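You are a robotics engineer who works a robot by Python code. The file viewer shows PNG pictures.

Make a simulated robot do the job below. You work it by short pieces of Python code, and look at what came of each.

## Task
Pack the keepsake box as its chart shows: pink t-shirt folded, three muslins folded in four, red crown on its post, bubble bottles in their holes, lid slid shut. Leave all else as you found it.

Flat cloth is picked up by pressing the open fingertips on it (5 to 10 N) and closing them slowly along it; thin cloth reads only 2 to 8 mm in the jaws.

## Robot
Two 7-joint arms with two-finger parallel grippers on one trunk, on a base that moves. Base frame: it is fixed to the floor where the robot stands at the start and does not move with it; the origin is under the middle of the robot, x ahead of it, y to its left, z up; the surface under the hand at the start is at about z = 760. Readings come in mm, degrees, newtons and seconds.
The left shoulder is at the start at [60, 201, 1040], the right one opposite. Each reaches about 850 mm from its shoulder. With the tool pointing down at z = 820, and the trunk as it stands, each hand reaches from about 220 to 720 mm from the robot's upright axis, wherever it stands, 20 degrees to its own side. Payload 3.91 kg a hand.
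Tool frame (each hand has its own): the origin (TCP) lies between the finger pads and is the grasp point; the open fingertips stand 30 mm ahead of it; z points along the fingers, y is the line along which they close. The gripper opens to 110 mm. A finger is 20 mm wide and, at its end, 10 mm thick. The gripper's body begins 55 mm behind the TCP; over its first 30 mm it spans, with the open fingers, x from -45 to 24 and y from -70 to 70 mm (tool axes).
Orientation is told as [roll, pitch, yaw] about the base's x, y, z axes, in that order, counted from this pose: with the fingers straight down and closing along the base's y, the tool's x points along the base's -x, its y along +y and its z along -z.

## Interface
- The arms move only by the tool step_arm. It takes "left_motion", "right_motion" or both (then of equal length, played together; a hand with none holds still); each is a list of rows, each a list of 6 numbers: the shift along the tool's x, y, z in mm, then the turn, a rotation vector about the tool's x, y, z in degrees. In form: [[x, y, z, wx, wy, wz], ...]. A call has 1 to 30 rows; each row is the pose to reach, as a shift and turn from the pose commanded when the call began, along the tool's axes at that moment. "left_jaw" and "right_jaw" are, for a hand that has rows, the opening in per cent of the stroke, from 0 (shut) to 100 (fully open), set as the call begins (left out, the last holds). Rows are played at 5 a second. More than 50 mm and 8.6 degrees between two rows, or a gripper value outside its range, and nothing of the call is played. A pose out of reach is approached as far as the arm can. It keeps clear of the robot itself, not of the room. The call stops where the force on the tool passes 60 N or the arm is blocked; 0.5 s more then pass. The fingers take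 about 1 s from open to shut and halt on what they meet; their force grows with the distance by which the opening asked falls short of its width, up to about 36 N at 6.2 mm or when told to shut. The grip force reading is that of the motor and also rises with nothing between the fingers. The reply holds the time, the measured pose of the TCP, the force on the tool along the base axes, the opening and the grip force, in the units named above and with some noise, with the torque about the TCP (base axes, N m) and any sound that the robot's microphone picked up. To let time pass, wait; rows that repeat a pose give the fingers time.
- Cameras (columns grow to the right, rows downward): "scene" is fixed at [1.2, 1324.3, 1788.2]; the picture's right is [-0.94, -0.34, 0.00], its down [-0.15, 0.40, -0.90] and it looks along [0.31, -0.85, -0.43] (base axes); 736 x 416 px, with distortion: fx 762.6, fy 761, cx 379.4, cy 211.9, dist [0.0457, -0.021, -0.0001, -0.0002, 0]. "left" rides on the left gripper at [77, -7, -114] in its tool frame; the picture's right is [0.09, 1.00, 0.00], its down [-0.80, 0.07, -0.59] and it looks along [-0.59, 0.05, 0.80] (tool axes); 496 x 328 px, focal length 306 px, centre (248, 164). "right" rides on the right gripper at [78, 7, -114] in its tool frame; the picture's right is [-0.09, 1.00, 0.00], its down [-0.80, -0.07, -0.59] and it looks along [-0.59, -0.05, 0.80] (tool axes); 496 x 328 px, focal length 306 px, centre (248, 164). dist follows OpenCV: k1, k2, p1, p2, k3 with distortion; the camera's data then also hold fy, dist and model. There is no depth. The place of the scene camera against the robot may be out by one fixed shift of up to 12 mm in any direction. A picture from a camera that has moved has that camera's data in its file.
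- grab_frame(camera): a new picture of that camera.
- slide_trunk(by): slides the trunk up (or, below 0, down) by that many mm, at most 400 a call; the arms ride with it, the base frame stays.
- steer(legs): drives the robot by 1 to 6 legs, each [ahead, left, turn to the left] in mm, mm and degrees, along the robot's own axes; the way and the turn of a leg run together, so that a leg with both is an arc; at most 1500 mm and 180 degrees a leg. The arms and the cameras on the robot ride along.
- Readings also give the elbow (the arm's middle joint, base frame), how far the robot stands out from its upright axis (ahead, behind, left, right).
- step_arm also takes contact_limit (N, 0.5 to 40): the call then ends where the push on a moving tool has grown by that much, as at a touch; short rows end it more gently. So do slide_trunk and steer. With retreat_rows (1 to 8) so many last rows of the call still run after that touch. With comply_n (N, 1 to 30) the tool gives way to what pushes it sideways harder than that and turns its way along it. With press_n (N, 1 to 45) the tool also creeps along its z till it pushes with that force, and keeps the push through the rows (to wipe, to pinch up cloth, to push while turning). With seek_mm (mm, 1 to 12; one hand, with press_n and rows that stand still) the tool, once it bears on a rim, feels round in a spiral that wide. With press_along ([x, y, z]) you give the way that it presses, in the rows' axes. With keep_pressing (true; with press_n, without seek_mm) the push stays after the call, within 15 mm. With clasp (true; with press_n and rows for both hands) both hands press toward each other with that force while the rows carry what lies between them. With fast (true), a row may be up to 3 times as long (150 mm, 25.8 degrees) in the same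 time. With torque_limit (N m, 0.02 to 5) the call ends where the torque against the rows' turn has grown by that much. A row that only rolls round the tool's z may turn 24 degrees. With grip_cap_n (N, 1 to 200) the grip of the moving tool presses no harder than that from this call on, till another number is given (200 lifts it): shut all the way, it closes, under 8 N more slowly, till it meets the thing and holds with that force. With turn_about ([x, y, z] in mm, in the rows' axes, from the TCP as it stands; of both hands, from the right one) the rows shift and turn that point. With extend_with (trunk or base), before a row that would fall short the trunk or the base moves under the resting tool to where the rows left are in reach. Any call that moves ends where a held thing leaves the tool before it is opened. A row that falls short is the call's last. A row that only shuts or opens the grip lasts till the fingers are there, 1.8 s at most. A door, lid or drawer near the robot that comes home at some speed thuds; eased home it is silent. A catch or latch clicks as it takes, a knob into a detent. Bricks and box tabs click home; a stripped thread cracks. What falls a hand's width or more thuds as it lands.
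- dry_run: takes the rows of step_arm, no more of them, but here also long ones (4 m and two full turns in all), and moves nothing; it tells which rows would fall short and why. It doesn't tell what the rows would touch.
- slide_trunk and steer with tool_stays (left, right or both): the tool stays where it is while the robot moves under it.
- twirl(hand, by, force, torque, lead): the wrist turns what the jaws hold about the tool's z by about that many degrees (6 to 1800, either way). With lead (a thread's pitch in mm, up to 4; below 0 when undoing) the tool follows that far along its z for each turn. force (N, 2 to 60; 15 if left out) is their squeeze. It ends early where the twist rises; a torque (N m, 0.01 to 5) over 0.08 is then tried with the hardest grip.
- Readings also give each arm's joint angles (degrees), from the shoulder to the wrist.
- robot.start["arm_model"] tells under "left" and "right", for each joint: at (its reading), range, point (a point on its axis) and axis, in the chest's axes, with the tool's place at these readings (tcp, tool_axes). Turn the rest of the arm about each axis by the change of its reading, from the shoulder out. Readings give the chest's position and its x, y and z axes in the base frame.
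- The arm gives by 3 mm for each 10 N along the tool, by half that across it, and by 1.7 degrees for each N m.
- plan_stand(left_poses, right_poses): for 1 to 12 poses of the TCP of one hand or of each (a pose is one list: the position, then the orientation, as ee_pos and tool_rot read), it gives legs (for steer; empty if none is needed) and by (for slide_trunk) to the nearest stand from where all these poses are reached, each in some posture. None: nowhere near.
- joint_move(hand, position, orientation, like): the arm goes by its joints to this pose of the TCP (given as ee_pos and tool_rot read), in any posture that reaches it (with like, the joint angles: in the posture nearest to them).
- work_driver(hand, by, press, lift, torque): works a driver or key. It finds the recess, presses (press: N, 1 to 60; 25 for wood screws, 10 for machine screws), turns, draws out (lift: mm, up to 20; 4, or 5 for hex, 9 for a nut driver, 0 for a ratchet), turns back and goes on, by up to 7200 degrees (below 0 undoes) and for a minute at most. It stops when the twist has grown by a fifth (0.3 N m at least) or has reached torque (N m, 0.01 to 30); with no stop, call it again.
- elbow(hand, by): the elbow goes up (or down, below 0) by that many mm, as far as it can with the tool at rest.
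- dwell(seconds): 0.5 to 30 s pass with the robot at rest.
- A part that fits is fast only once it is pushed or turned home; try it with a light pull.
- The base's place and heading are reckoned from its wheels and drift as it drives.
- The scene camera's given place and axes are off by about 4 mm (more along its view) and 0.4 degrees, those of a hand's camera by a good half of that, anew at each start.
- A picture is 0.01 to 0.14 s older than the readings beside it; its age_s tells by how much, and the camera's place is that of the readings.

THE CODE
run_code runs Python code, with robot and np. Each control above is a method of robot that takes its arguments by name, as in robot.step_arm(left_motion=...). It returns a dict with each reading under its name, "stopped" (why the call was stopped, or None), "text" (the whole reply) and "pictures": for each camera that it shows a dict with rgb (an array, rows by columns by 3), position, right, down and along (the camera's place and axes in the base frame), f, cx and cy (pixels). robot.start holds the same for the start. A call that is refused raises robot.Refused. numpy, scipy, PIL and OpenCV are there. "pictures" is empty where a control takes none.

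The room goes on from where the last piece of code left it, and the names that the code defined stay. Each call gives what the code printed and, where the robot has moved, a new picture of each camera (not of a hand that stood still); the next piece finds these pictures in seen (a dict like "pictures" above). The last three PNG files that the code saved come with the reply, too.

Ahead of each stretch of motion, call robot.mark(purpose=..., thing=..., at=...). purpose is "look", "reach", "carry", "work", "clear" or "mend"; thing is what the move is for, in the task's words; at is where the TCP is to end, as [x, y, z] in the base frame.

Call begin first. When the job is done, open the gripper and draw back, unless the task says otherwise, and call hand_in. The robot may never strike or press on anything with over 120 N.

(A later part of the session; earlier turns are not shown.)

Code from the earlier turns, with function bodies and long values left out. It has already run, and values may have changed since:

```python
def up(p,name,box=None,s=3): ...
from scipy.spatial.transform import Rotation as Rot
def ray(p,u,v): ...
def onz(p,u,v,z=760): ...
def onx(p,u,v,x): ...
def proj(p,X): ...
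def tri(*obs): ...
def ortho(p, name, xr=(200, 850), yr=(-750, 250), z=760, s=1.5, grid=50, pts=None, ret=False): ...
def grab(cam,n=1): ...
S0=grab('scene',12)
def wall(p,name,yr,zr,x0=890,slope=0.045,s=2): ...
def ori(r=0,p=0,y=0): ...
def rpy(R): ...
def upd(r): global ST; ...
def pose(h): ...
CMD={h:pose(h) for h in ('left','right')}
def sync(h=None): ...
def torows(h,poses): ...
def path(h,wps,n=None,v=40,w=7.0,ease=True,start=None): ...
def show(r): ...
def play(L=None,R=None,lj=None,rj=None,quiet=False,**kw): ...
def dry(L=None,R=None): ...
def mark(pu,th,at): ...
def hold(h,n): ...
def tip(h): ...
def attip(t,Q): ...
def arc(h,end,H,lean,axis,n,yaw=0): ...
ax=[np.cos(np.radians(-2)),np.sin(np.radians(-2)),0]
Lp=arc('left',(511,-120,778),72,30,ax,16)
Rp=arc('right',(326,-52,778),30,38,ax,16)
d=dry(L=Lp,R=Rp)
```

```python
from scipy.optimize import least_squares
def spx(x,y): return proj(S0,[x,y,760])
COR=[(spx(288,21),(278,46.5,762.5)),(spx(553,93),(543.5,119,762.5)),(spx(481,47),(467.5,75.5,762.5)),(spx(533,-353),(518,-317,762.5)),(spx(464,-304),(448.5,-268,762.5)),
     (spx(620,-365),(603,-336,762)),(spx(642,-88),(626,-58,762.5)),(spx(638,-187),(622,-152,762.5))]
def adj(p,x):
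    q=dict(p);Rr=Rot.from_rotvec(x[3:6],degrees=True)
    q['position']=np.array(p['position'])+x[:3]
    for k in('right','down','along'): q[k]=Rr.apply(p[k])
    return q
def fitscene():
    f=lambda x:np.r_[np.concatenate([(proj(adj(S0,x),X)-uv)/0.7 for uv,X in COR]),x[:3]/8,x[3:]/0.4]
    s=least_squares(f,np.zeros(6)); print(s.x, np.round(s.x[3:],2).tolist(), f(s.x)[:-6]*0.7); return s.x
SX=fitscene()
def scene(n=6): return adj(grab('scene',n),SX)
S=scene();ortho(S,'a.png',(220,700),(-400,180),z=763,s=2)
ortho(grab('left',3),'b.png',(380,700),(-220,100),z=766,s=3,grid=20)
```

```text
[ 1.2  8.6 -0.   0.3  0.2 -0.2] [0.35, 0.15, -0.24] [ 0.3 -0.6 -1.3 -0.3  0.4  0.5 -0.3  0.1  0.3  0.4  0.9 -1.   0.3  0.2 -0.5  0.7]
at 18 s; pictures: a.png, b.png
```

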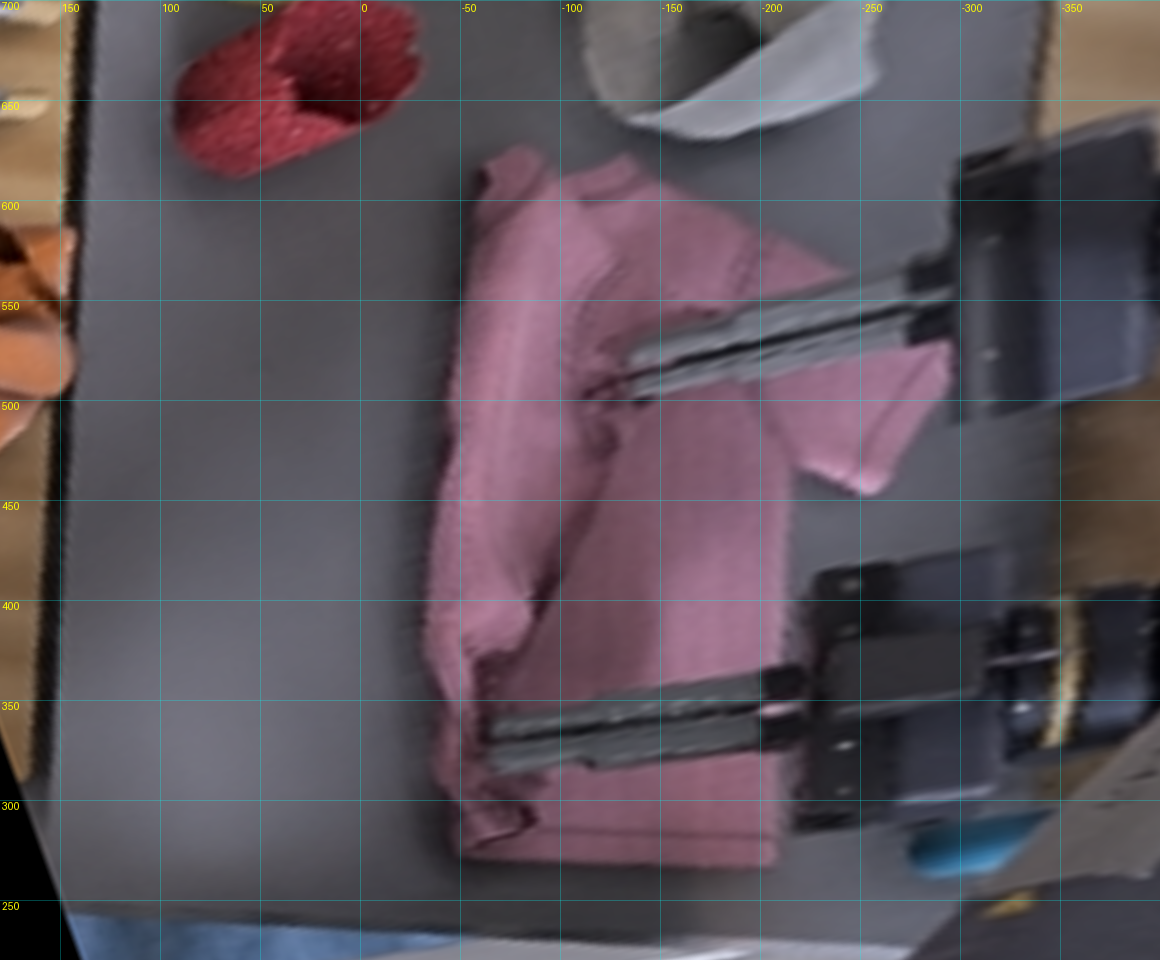

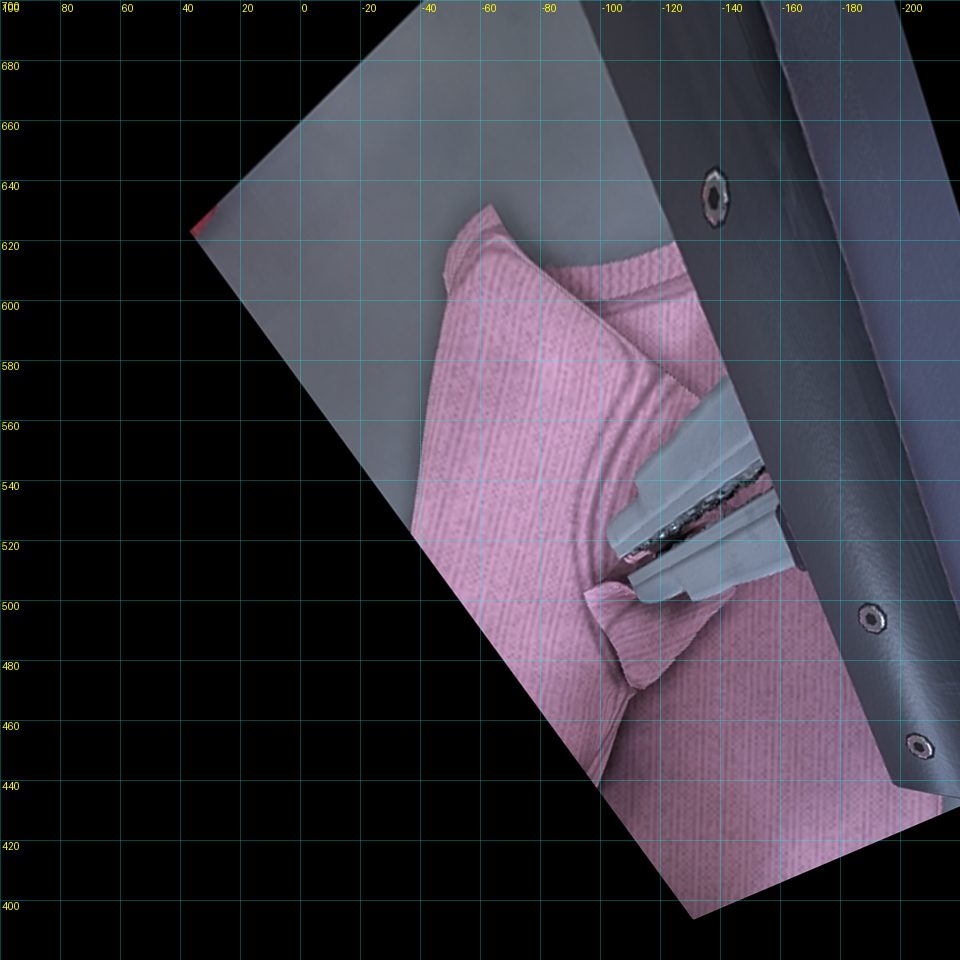

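```python
mark('mend','pink t-shirt',(518,104,793))
Lp=arc('left',(518,106,764),85,-30,ax,14);Rp=arc('right',(329,46,764),42,-38,ax,14)
r=play(L=Lp,R=Rp)
pR=CMD['right'][0]
r=play(L=hold('left',2),R=path('right',[(pR+[-18,0.5,0],None)],n=2,ease=False),lj=40,rj=40,press_n=2)
pL=CMD['left'][0];pR=CMD['right'][0]
r=play(L=path('left',[((pL[0],pL[1],815),None),((535,105,850),ori(0,0,-2))]),R=path('right',[((pR[0],pR[1],815),None),((295,35,850),ori(0,0,-2))]))
S=scene();ortho(S,'c.png',(220,700),(-400,180),z=763,s=2)
ortho(grab('left',3),'a.png',(440,680),(-40,200),z=763,s=3.5,grid=20)
ortho(grab('right',3),'b.png',(220,460),(-80,160),z=763,s=3.5,grid=20)
```

```text
t=21.4 stop=None
 l p=[517.2, 106.2, 793.1] rot=[0.1, -0.2, -60.1] F=[-0.7, 0.6, 5.3] w=3.7 g=22.2
 r p=[328.3, 45.7, 792.5] rot=[0.0, -0.3, 86.9] F=[0.1, 0.0, 3.8] w=3.7 g=22.2
  left joints allow a turn about the tool's z of: [160.0, -230.0]
  right joints allow a turn about the tool's z of: [270.0, -180.0]
t=22.5 stop=None
 l p=[517.0, 106.0, 793.2] rot=[0.1, -0.3, -60.1] F=[0.3, 0.1, 0.2] w=43.9 g=0.1
 r p=[310.3, 46.6, 792.9] rot=[-0.1, -0.2, 86.9] F=[0.4, 0.2, 0.8] w=43.5 g=0.1
  left joints allow a turn about the tool's z of: [160.0, -230.0]
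  right joints allow a turn about the tool's z of: [270.0, -190.0]
t=25.9 stop=None
 l p=[535.5, 105.5, 849.6] rot=[0.1, 0.1, -1.8] F=[0.1, -0.3, -0.2] w=43.9 g=0.1
 r p=[295.2, 34.5, 850.1] rot=[-0.1, 0.0, -2.1] F=[-0.1, -0.1, -0.3] w=43.5 g=0.0
  left joints allow a turn about the tool's z of: [220.0, -180.0]
  right joints allow a turn about the tool's z of: [180.0, -280.0]
at 26 s; pictures: scene, right, left, c.png, a.png, b.png
```

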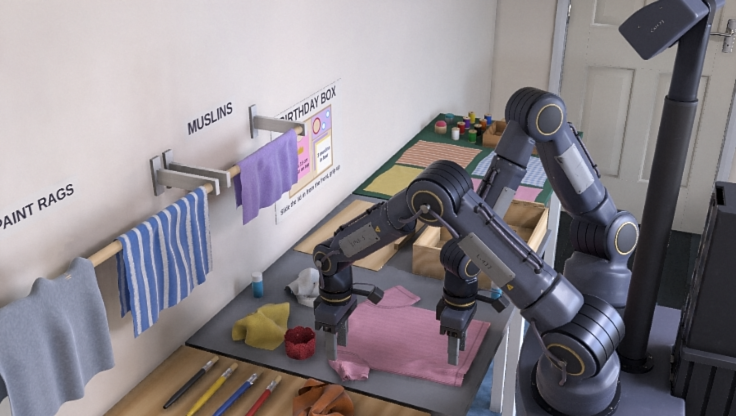

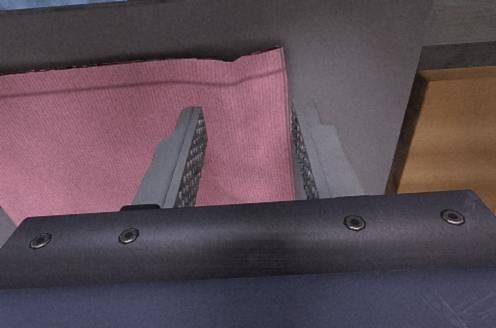

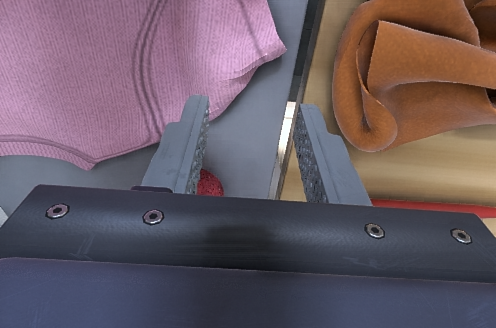

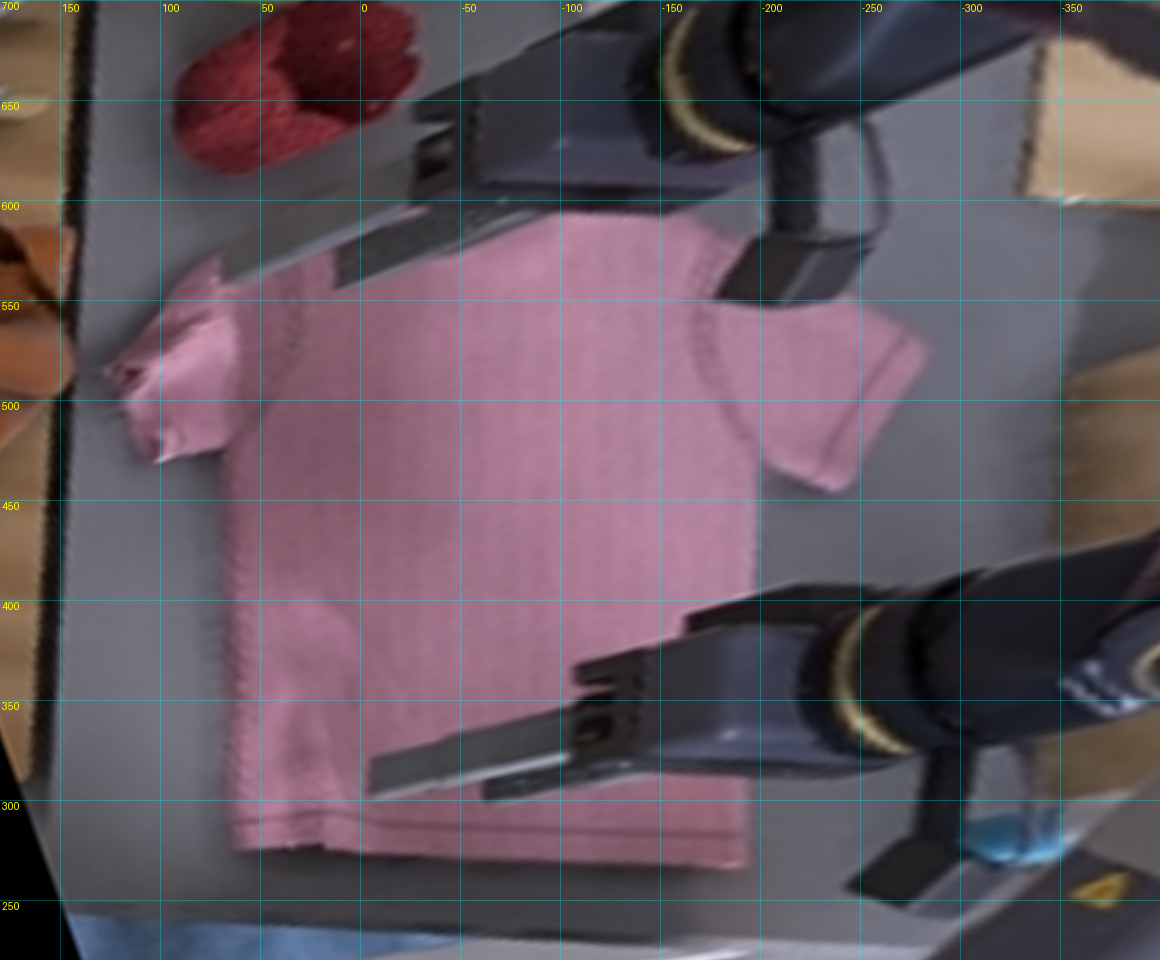

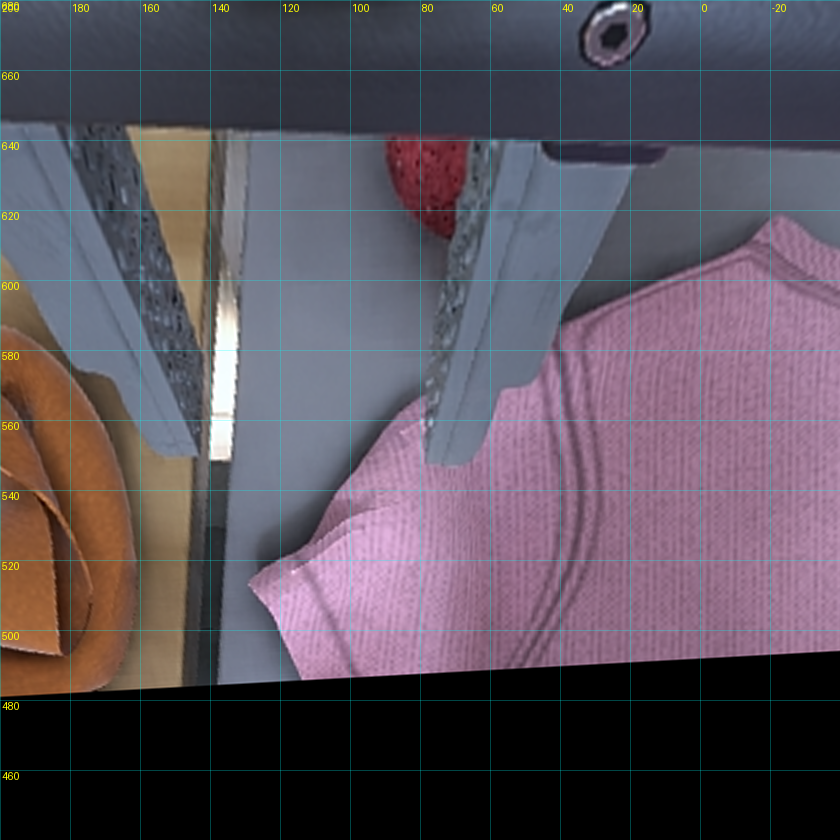

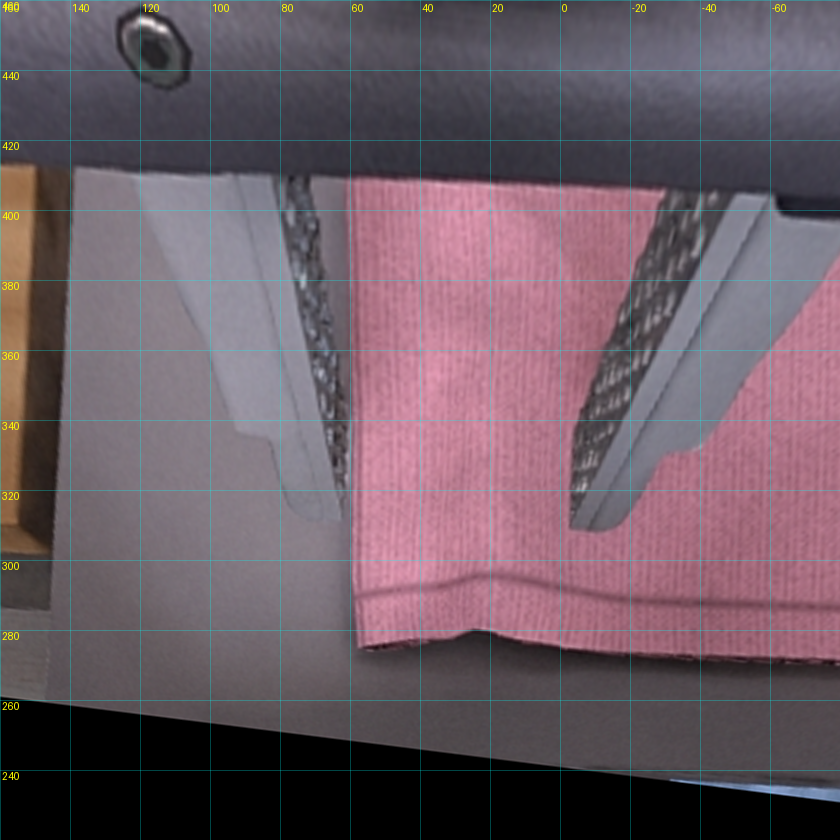

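```python
up(S,'a.png',(310,330,400,395),10);up(grab('left',4),'b.png',(130,0,330,150),5)
```

```text
at 26 s; pictures: a.png, b.png
```

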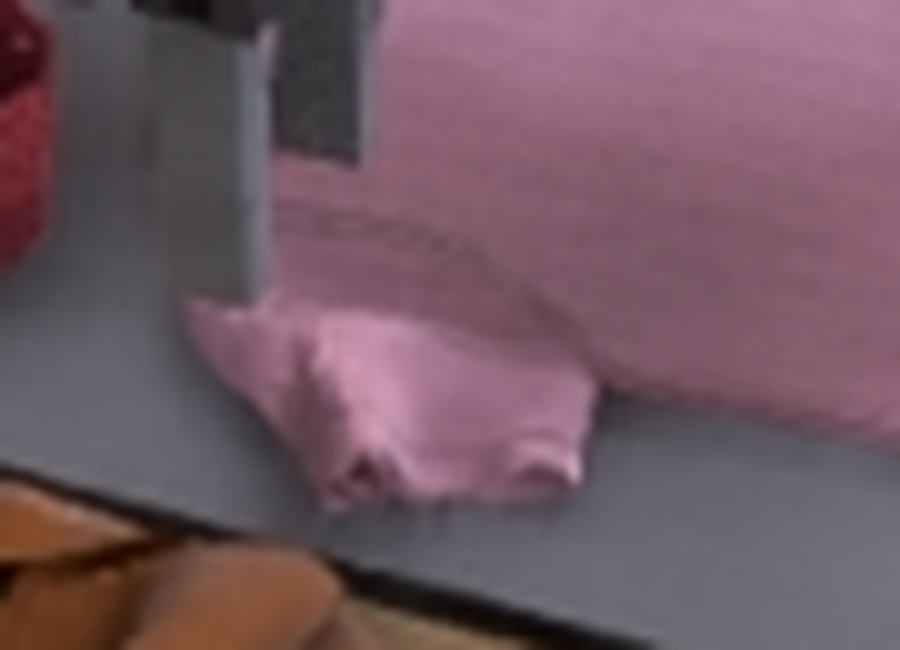

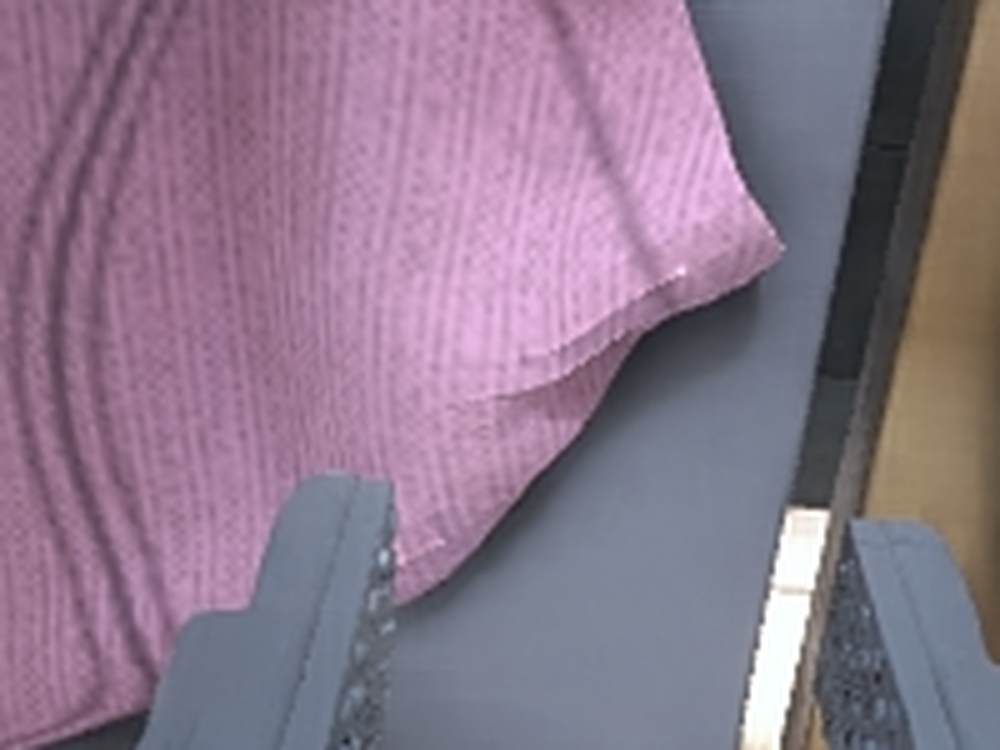

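```python
def pinch(Lt=None,Rt=None,Ls=(0,0),Rs=(0,0),n=8,F=7,pre=3):
    """press, then close slowly while shifting by Ls/Rs"""
    L=hold('left',pre) if Lt else None; R=hold('right',pre) if Rt else None
    r=play(L=L,R=R,press_n=F)
    L=path('left',[(CMD['left'][0]+[*Ls,0],None)],n=n,ease=False) if Lt else None
    R=path('right',[(CMD['right'][0]+[*Rs,0],None)],n=n,ease=False) if Rt else None
    return play(L=L,R=R,lj=0,rj=0,press_n=F,grip_cap_n=7)
mark('reach','pink t-shirt',(504,96,792))
r=play(L=path('left',[((506,96,825),ori(0,0,-1)),((504,96,797),None)],v=25),R=path('right',[((284,45,825),ori(0,0,-1)),((284,45,797),None)],v=25),lj=22,rj=17.5)
mark('work','pink t-shirt',(504,87,792))
r=pinch(1,1,(0,-9),(0,-7),n=9,pre=4)
up(grab('left',3),'a.png',(100,20,400,220),3);up(grab('right',3),'b.png',(100,20,400,220),3)
```

```text
t=27.1 stop=None
 l p=[504.1, 96.1, 797.1] rot=[0.1, 0.3, -1.0] F=[0.4, -0.2, 1.3] w=23.8 g=0.0
 r p=[284.5, 44.5, 796.8] rot=[-0.4, 0.3, -1.0] F=[-0.1, 0.1, 0.0] w=19.7 g=0.1
  left joints allow a turn about the tool's z of: [230.0, -130.0]
  right joints allow a turn about the tool's z of: [180.0, -280.0]
t=28.1 stop=None
 l p=[504.5, 95.8, 794.9] rot=[0.2, 0.1, -1.0] F=[0.6, 0.3, 5.3] w=23.8 g=0.2
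 r p=[284.0, 44.8, 792.5] rot=[-0.5, 0.2, -1.0] F=[-0.3, 0.2, 6.6] w=19.7 g=0.0
  left_mean force: [0.5, -0.15, 2.74]
  right_mean force: [-0.04, 0.03, 2.65]
  left joints allow a turn about the tool's z of: [230.0, -130.0]
  right joints allow a turn about the tool's z of: [180.0, -280.0]
t=30.4 stop=None
 l p=[505.3, 87.9, 793.8] rot=[0.4, 0.3, -0.5] F=[-0.7, 1.1, 7.2] w=2.4 g=36.3
 r p=[284.2, 38.6, 792.5] rot=[-0.4, -0.2, -0.9] F=[-1.1, 0.8, 8.0] w=2.0 g=19.8
  left joints allow a turn about the tool's z of: [230.0, -130.0]
  right joints allow a turn about the tool's z of: [180.0, -280.0]
at 30 s; pictures: scene, right, left, a.png, b.png
```

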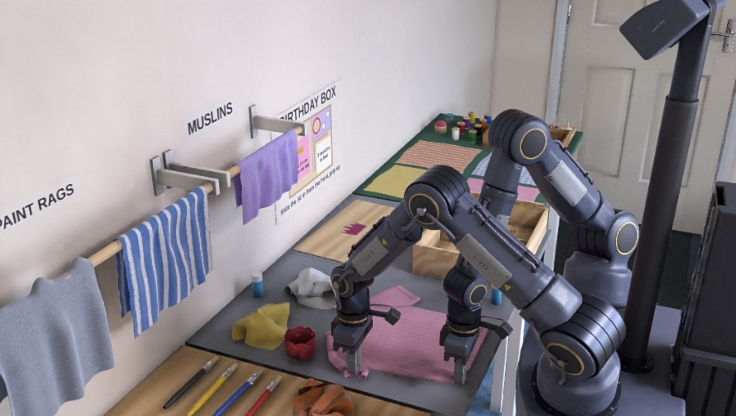

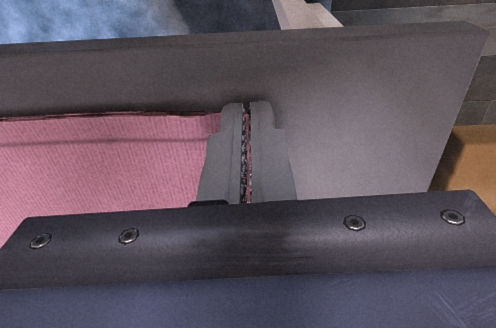

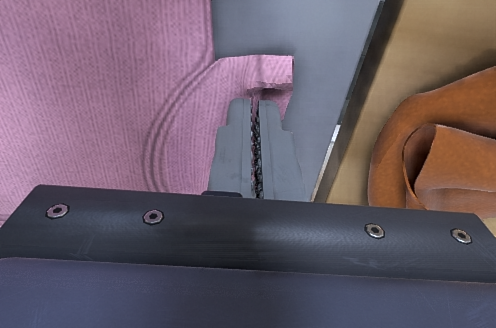

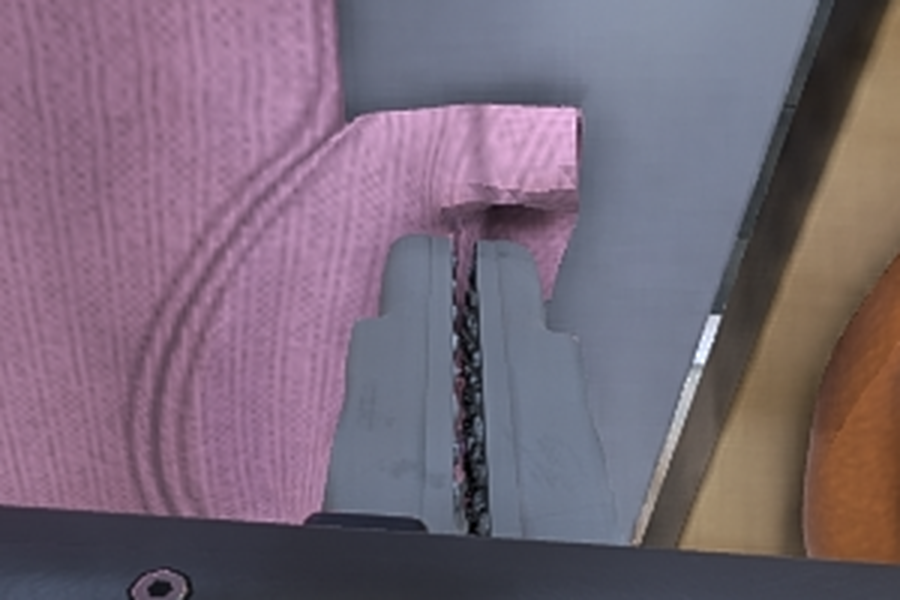

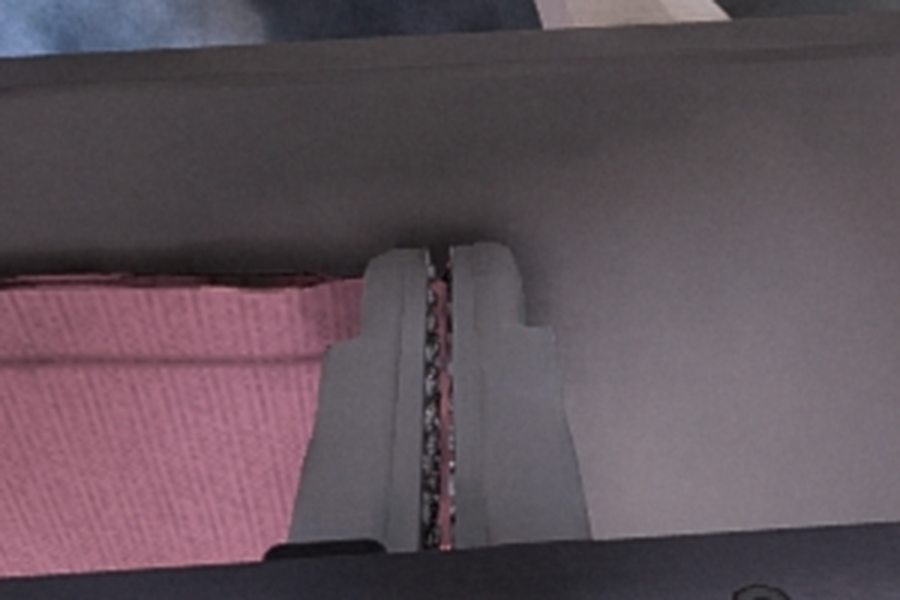

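```python
ax=[1,0,0]
Lp=arc('left',(503,-70,780),70,25,ax,14);Rp=arc('right',(283,-18,777),22,30,ax,14)
d=dry(L=Lp,R=Rp)
mark('work','pink t-shirt',Lp[-1][0])
r=play(L=Lp[:7],R=Rp[:7],grip_cap_n=30)
up(grab('left',3),'a.png',(0,0,496,220),2.5);up(grab('right',3),'b.png',(0,0,496,220),2.5)
up(grab('scene',4),'c.png',(290,240,530,400),5)
```

```text
every row is in reach
t=32.3 stop=None
 l p=[502.6, 2.1, 869.0] rot=[12.4, 0.4, -0.6] F=[0.3, -0.2, -0.2] w=2.0 g=35.9
 r p=[283.6, 2.1, 818.7] rot=[14.5, 0.3, -1.0] F=[-0.1, 0.0, -0.2] w=2.0 g=35.8
  left joints allow a turn about the tool's z of: [230.0, -140.0]
  right joints allow a turn about the tool's z of: [210.0, -280.0]
at 32 s; pictures: scene, right, left, a.png, b.png, c.png
```

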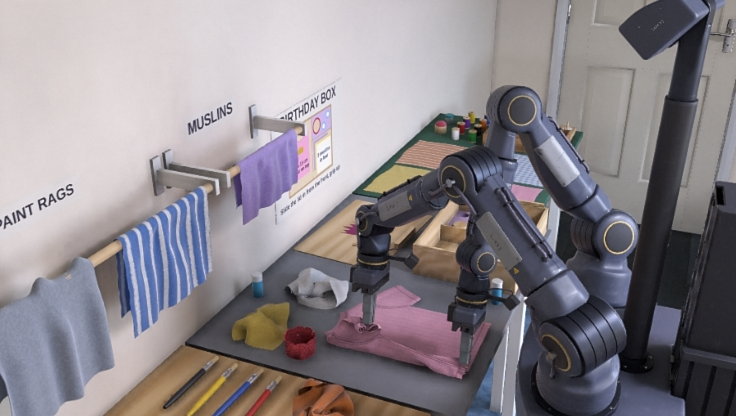

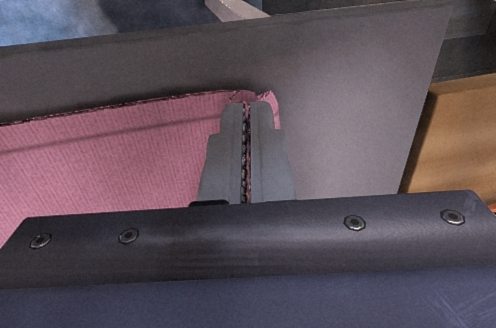

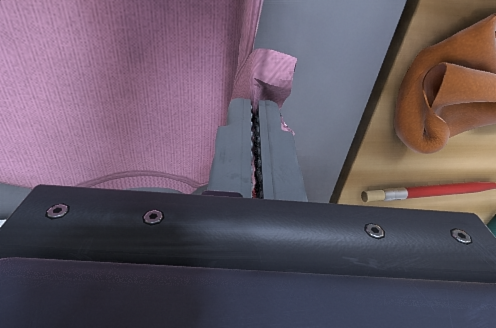

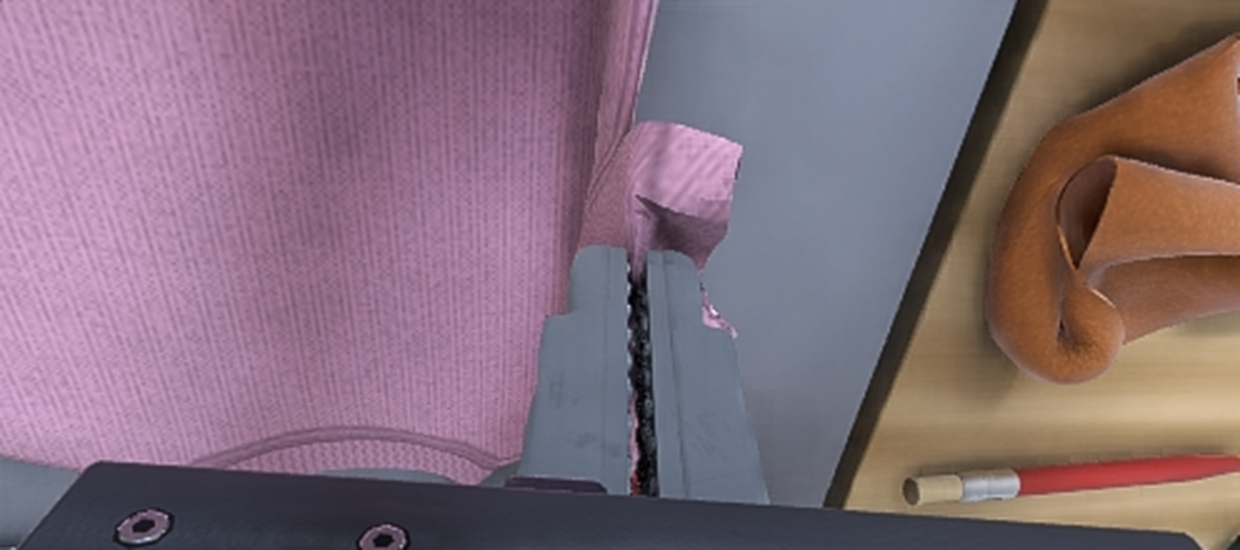

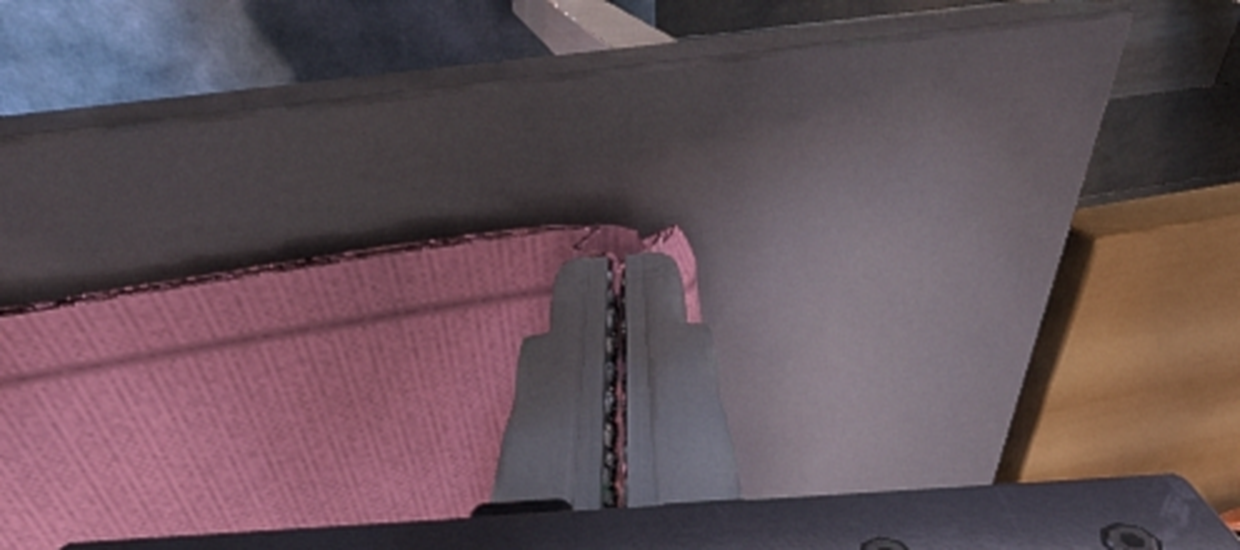

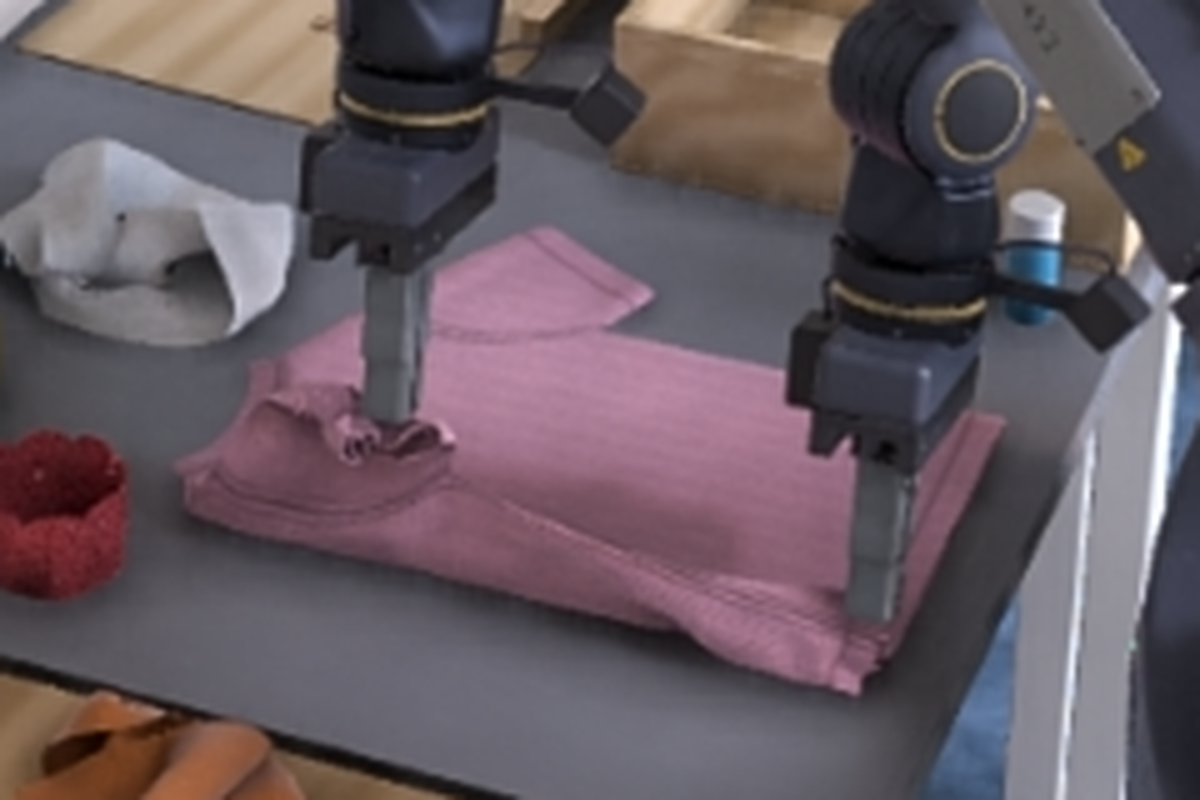

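```python
Rp2=[(p+np.array([0,-24,0])*(i+1)/7,Q) for i,(p,Q) in enumerate(Rp[7:])]
r=play(L=Lp[7:],R=Rp2)
S=scene();ortho(S,'a.png',(220,700),(-400,180),z=763,s=2)
up(grab('right',3),'b.png',(0,0,496,220),2.5)
up(S,'c.png',(290,240,530,400),5)
```

```text
t=34.2 stop=None
 l p=[501.2, -83.3, 805.6] rot=[25.2, 0.3, -0.9] F=[0.5, -0.2, 0.3] w=2.0 g=36.3
 r p=[282.5, -58.2, 800.8] rot=[29.9, 0.6, -0.9] F=[0.0, 0.1, -0.2] w=2.0 g=35.7
  left joints allow a turn about the tool's z of: [230.0, -150.0]
  right joints allow a turn about the tool's z of: [260.0, -260.0]
at 34 s; pictures: scene, right, left, a.png, b.png, c.png
```

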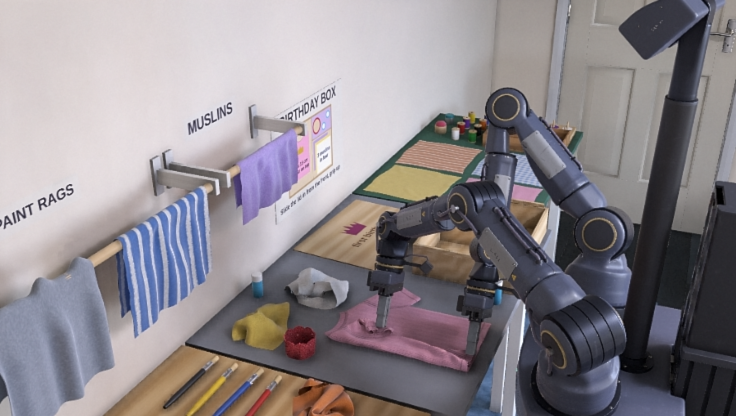

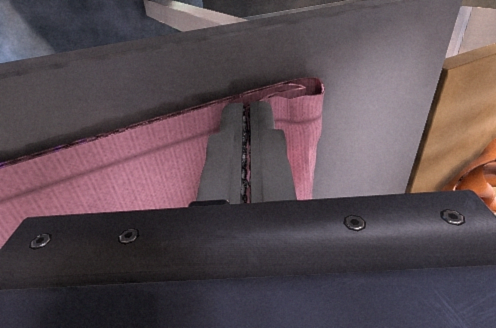

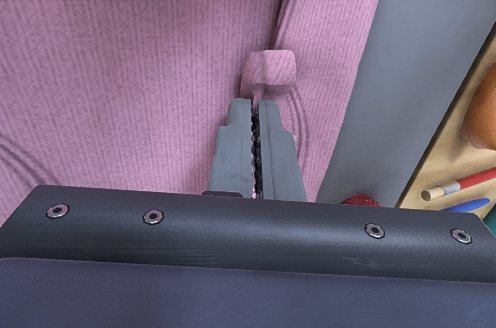

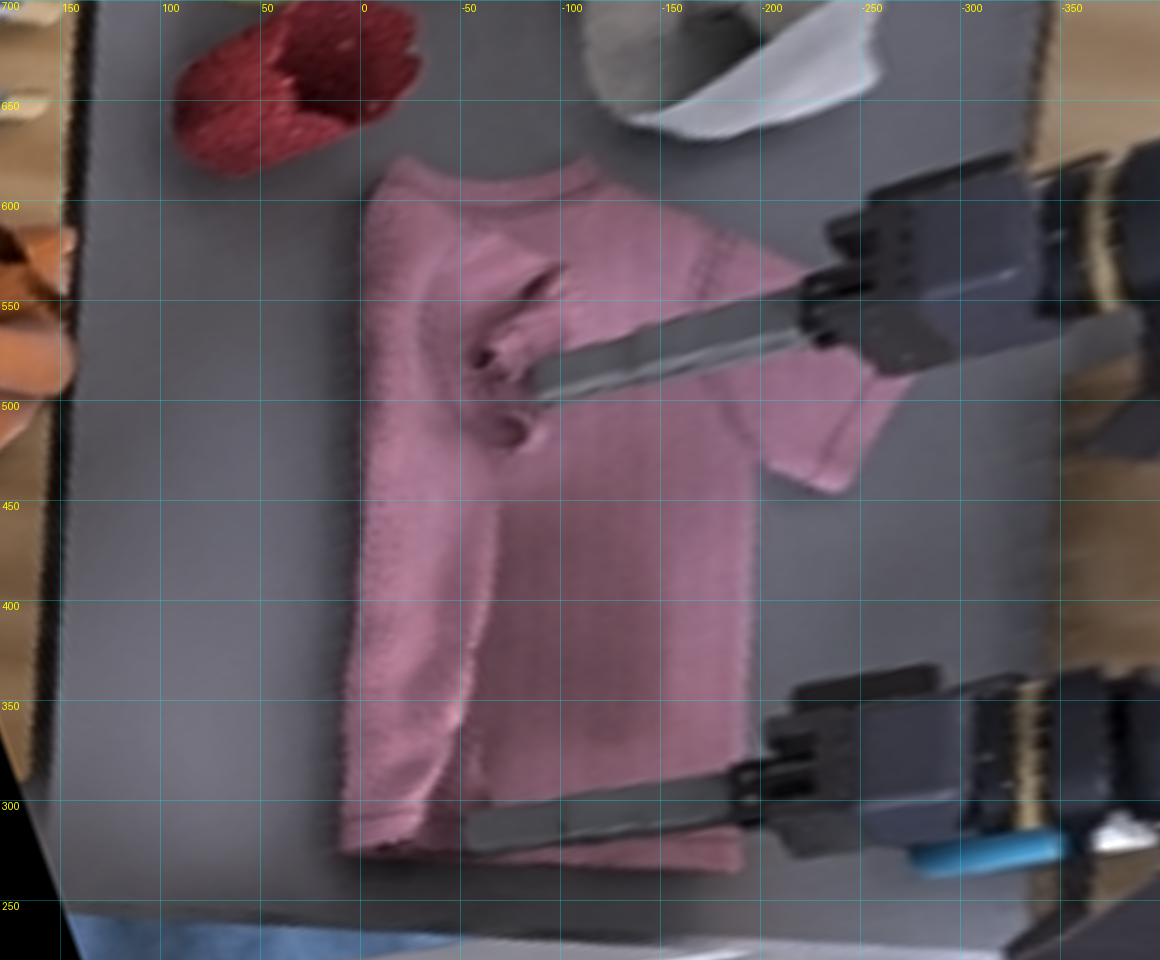

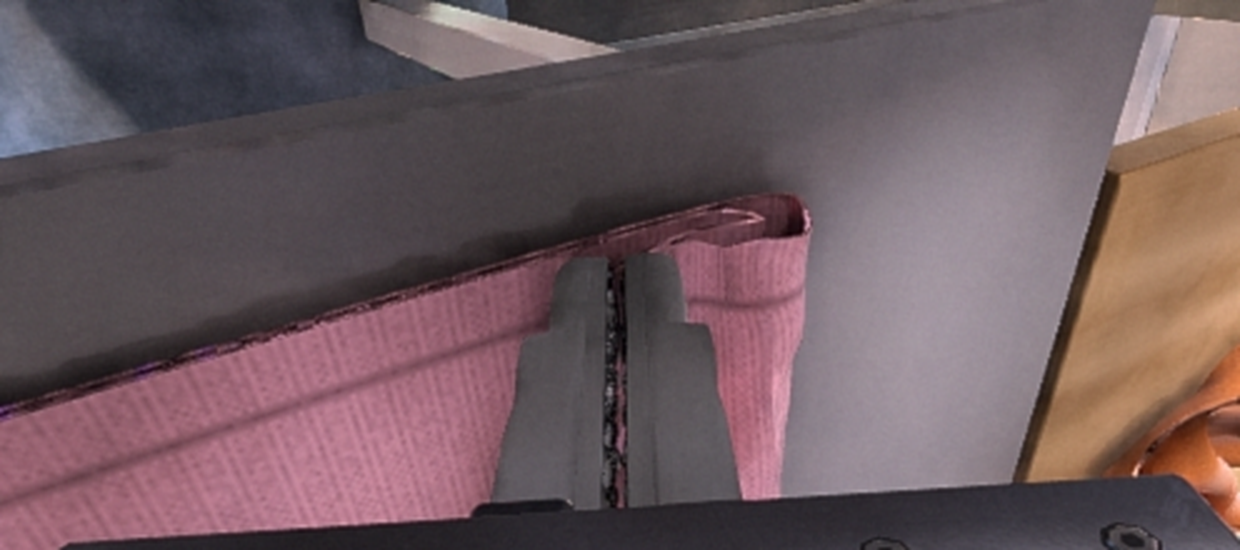

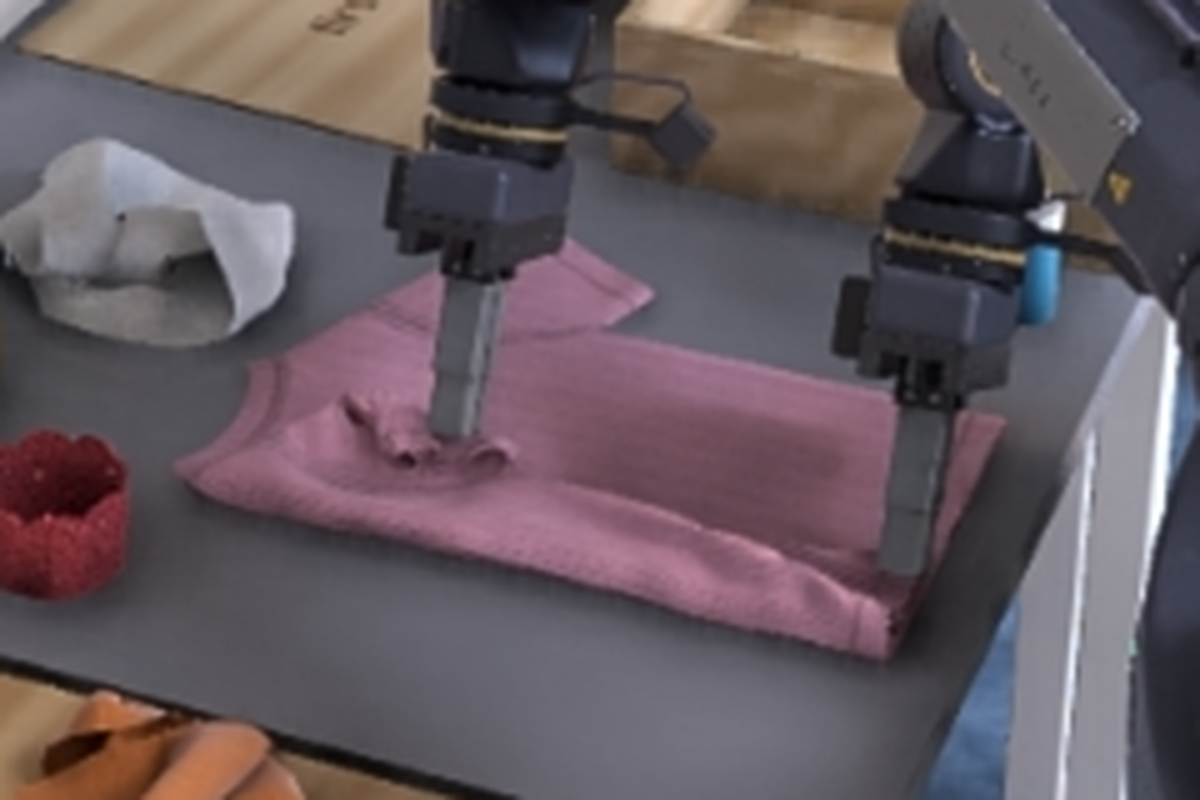

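```python
Lp=path('left',[((503,-105,804),ori(8,0,-1)),((503,-122,805),ori(0,0,-1))],n=4,ease=False)
Rp=path('right',[((283,-64,803),ori(10,0,-1)),((283,-74,805),ori(0,0,-1))],n=4,ease=False)
Lp2=path('left',[((505,-140,850),None),((505,-255,880),None)],start=Lp[-1],n=6)
Rp2=path('right',[((283,-90,850),None),((275,-178,880),None)],start=Rp[-1],n=6)
d=dry(L=Lp+Lp2+[((518,-265,792),ori(0,0,-1)),((515,-140,910),ori(-12,0,-1)),((520,0,806),ori(-25,0,-1))],R=Rp+Rp2+[((277,-178,792),ori(0,0,-1)),((277,-130,820),ori(-15,0,-1)),((279,-70,803),ori(-30,0,-1))])
if 'every row' in d['text']:
    mark('clear','pink t-shirt',(503,-122,805))
    r=play(L=Lp,R=Rp,lj=24,rj=18,quiet=True)
    mark('reach','pink t-shirt',(505,-255,880))
    r=play(L=Lp2,R=Rp2)
    S=scene();up(S,'c.png',(290,240,530,400),5)
    ortho(grab('left',3),'a.png',(430,670),(-390,-130),z=763,s=3.5,grid=20)
    ortho(grab('right',3),'b.png',(220,460),(-340,-20),z=763,s=3.5,grid=20)
```

```text
left hand would fall short: row 11 (row 11: joint 4 at its end (1 is at the shoulder); short by 12.0 mm and 0.0 degrees; another posture of the arm reaches the last pose; with extend_with the robot looks for a place from which the rows are in reach)
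at 34 s; pictures: scene
```

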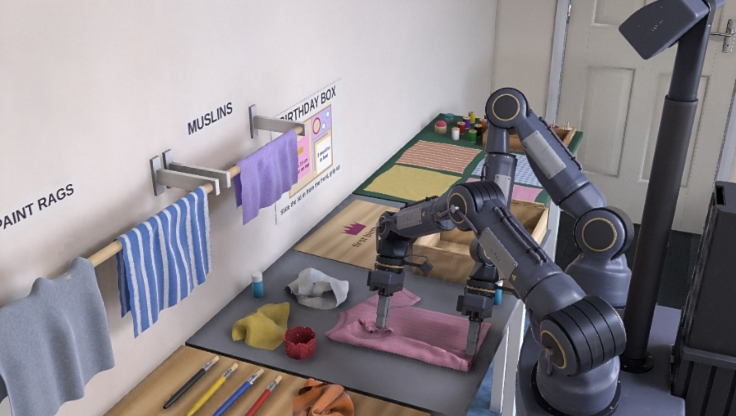

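```python
Lp2=path('left',[((503,-125,850),None),((470,-50,900),None),((340,-50,900),None),((275,-176,880),None)],start=Lp[-1],n=13)
Rp2=path('right',[((283,-100,860),None),((320,-265,930),None),((500,-262,885),None)],start=Rp[-1],n=12)
d=dry(L=Lp+Lp2+[((277,-178,792),ori(0,0,-1)),((277,-130,820),ori(-15,0,-1)),((279,-70,803),ori(-30,0,-1))],R=Rp+Rp2+[Rp2[-1],((518,-265,792),ori(0,0,-1)),((515,-140,910),ori(-12,0,-1)),((520,0,806),ori(-25,0,-1))])
if 'every row' in d['text']:
    mark('clear','pink t-shirt',(503,-122,805))
    r=play(L=Lp,R=Rp,lj=24,rj=20,quiet=True)
    mark('reach','pink t-shirt',(500,-262,885))
    r=play(L=Lp2,R=Rp2)
    S=scene();up(S,'c.png',(290,240,530,400),5)
    ortho(grab('right',3),'a.png',(430,670),(-420,-130),z=763,s=3.5,grid=20)
    ortho(grab('left',3),'b.png',(220,460),(-340,20),z=763,s=3.5,grid=20)
```

```text
every row is in reach
t=39.9 stop=None
 l p=[272.1, -175.3, 878.4] rot=[-0.3, 0.0, -1.4] F=[0.5, -0.1, 0.0] w=26.2 g=0.1
 r p=[499.7, -263.6, 879.9] rot=[0.3, 0.3, -1.1] F=[0.0, 0.0, -0.2] w=21.8 g=0.1
  left joints allow a turn about the tool's z of: [280.0, -150.0]
  right joints allow a turn about the tool's z of: [120.0, -200.0]
at 40 s; pictures: scene, right, left, c.png, a.png, b.png
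```

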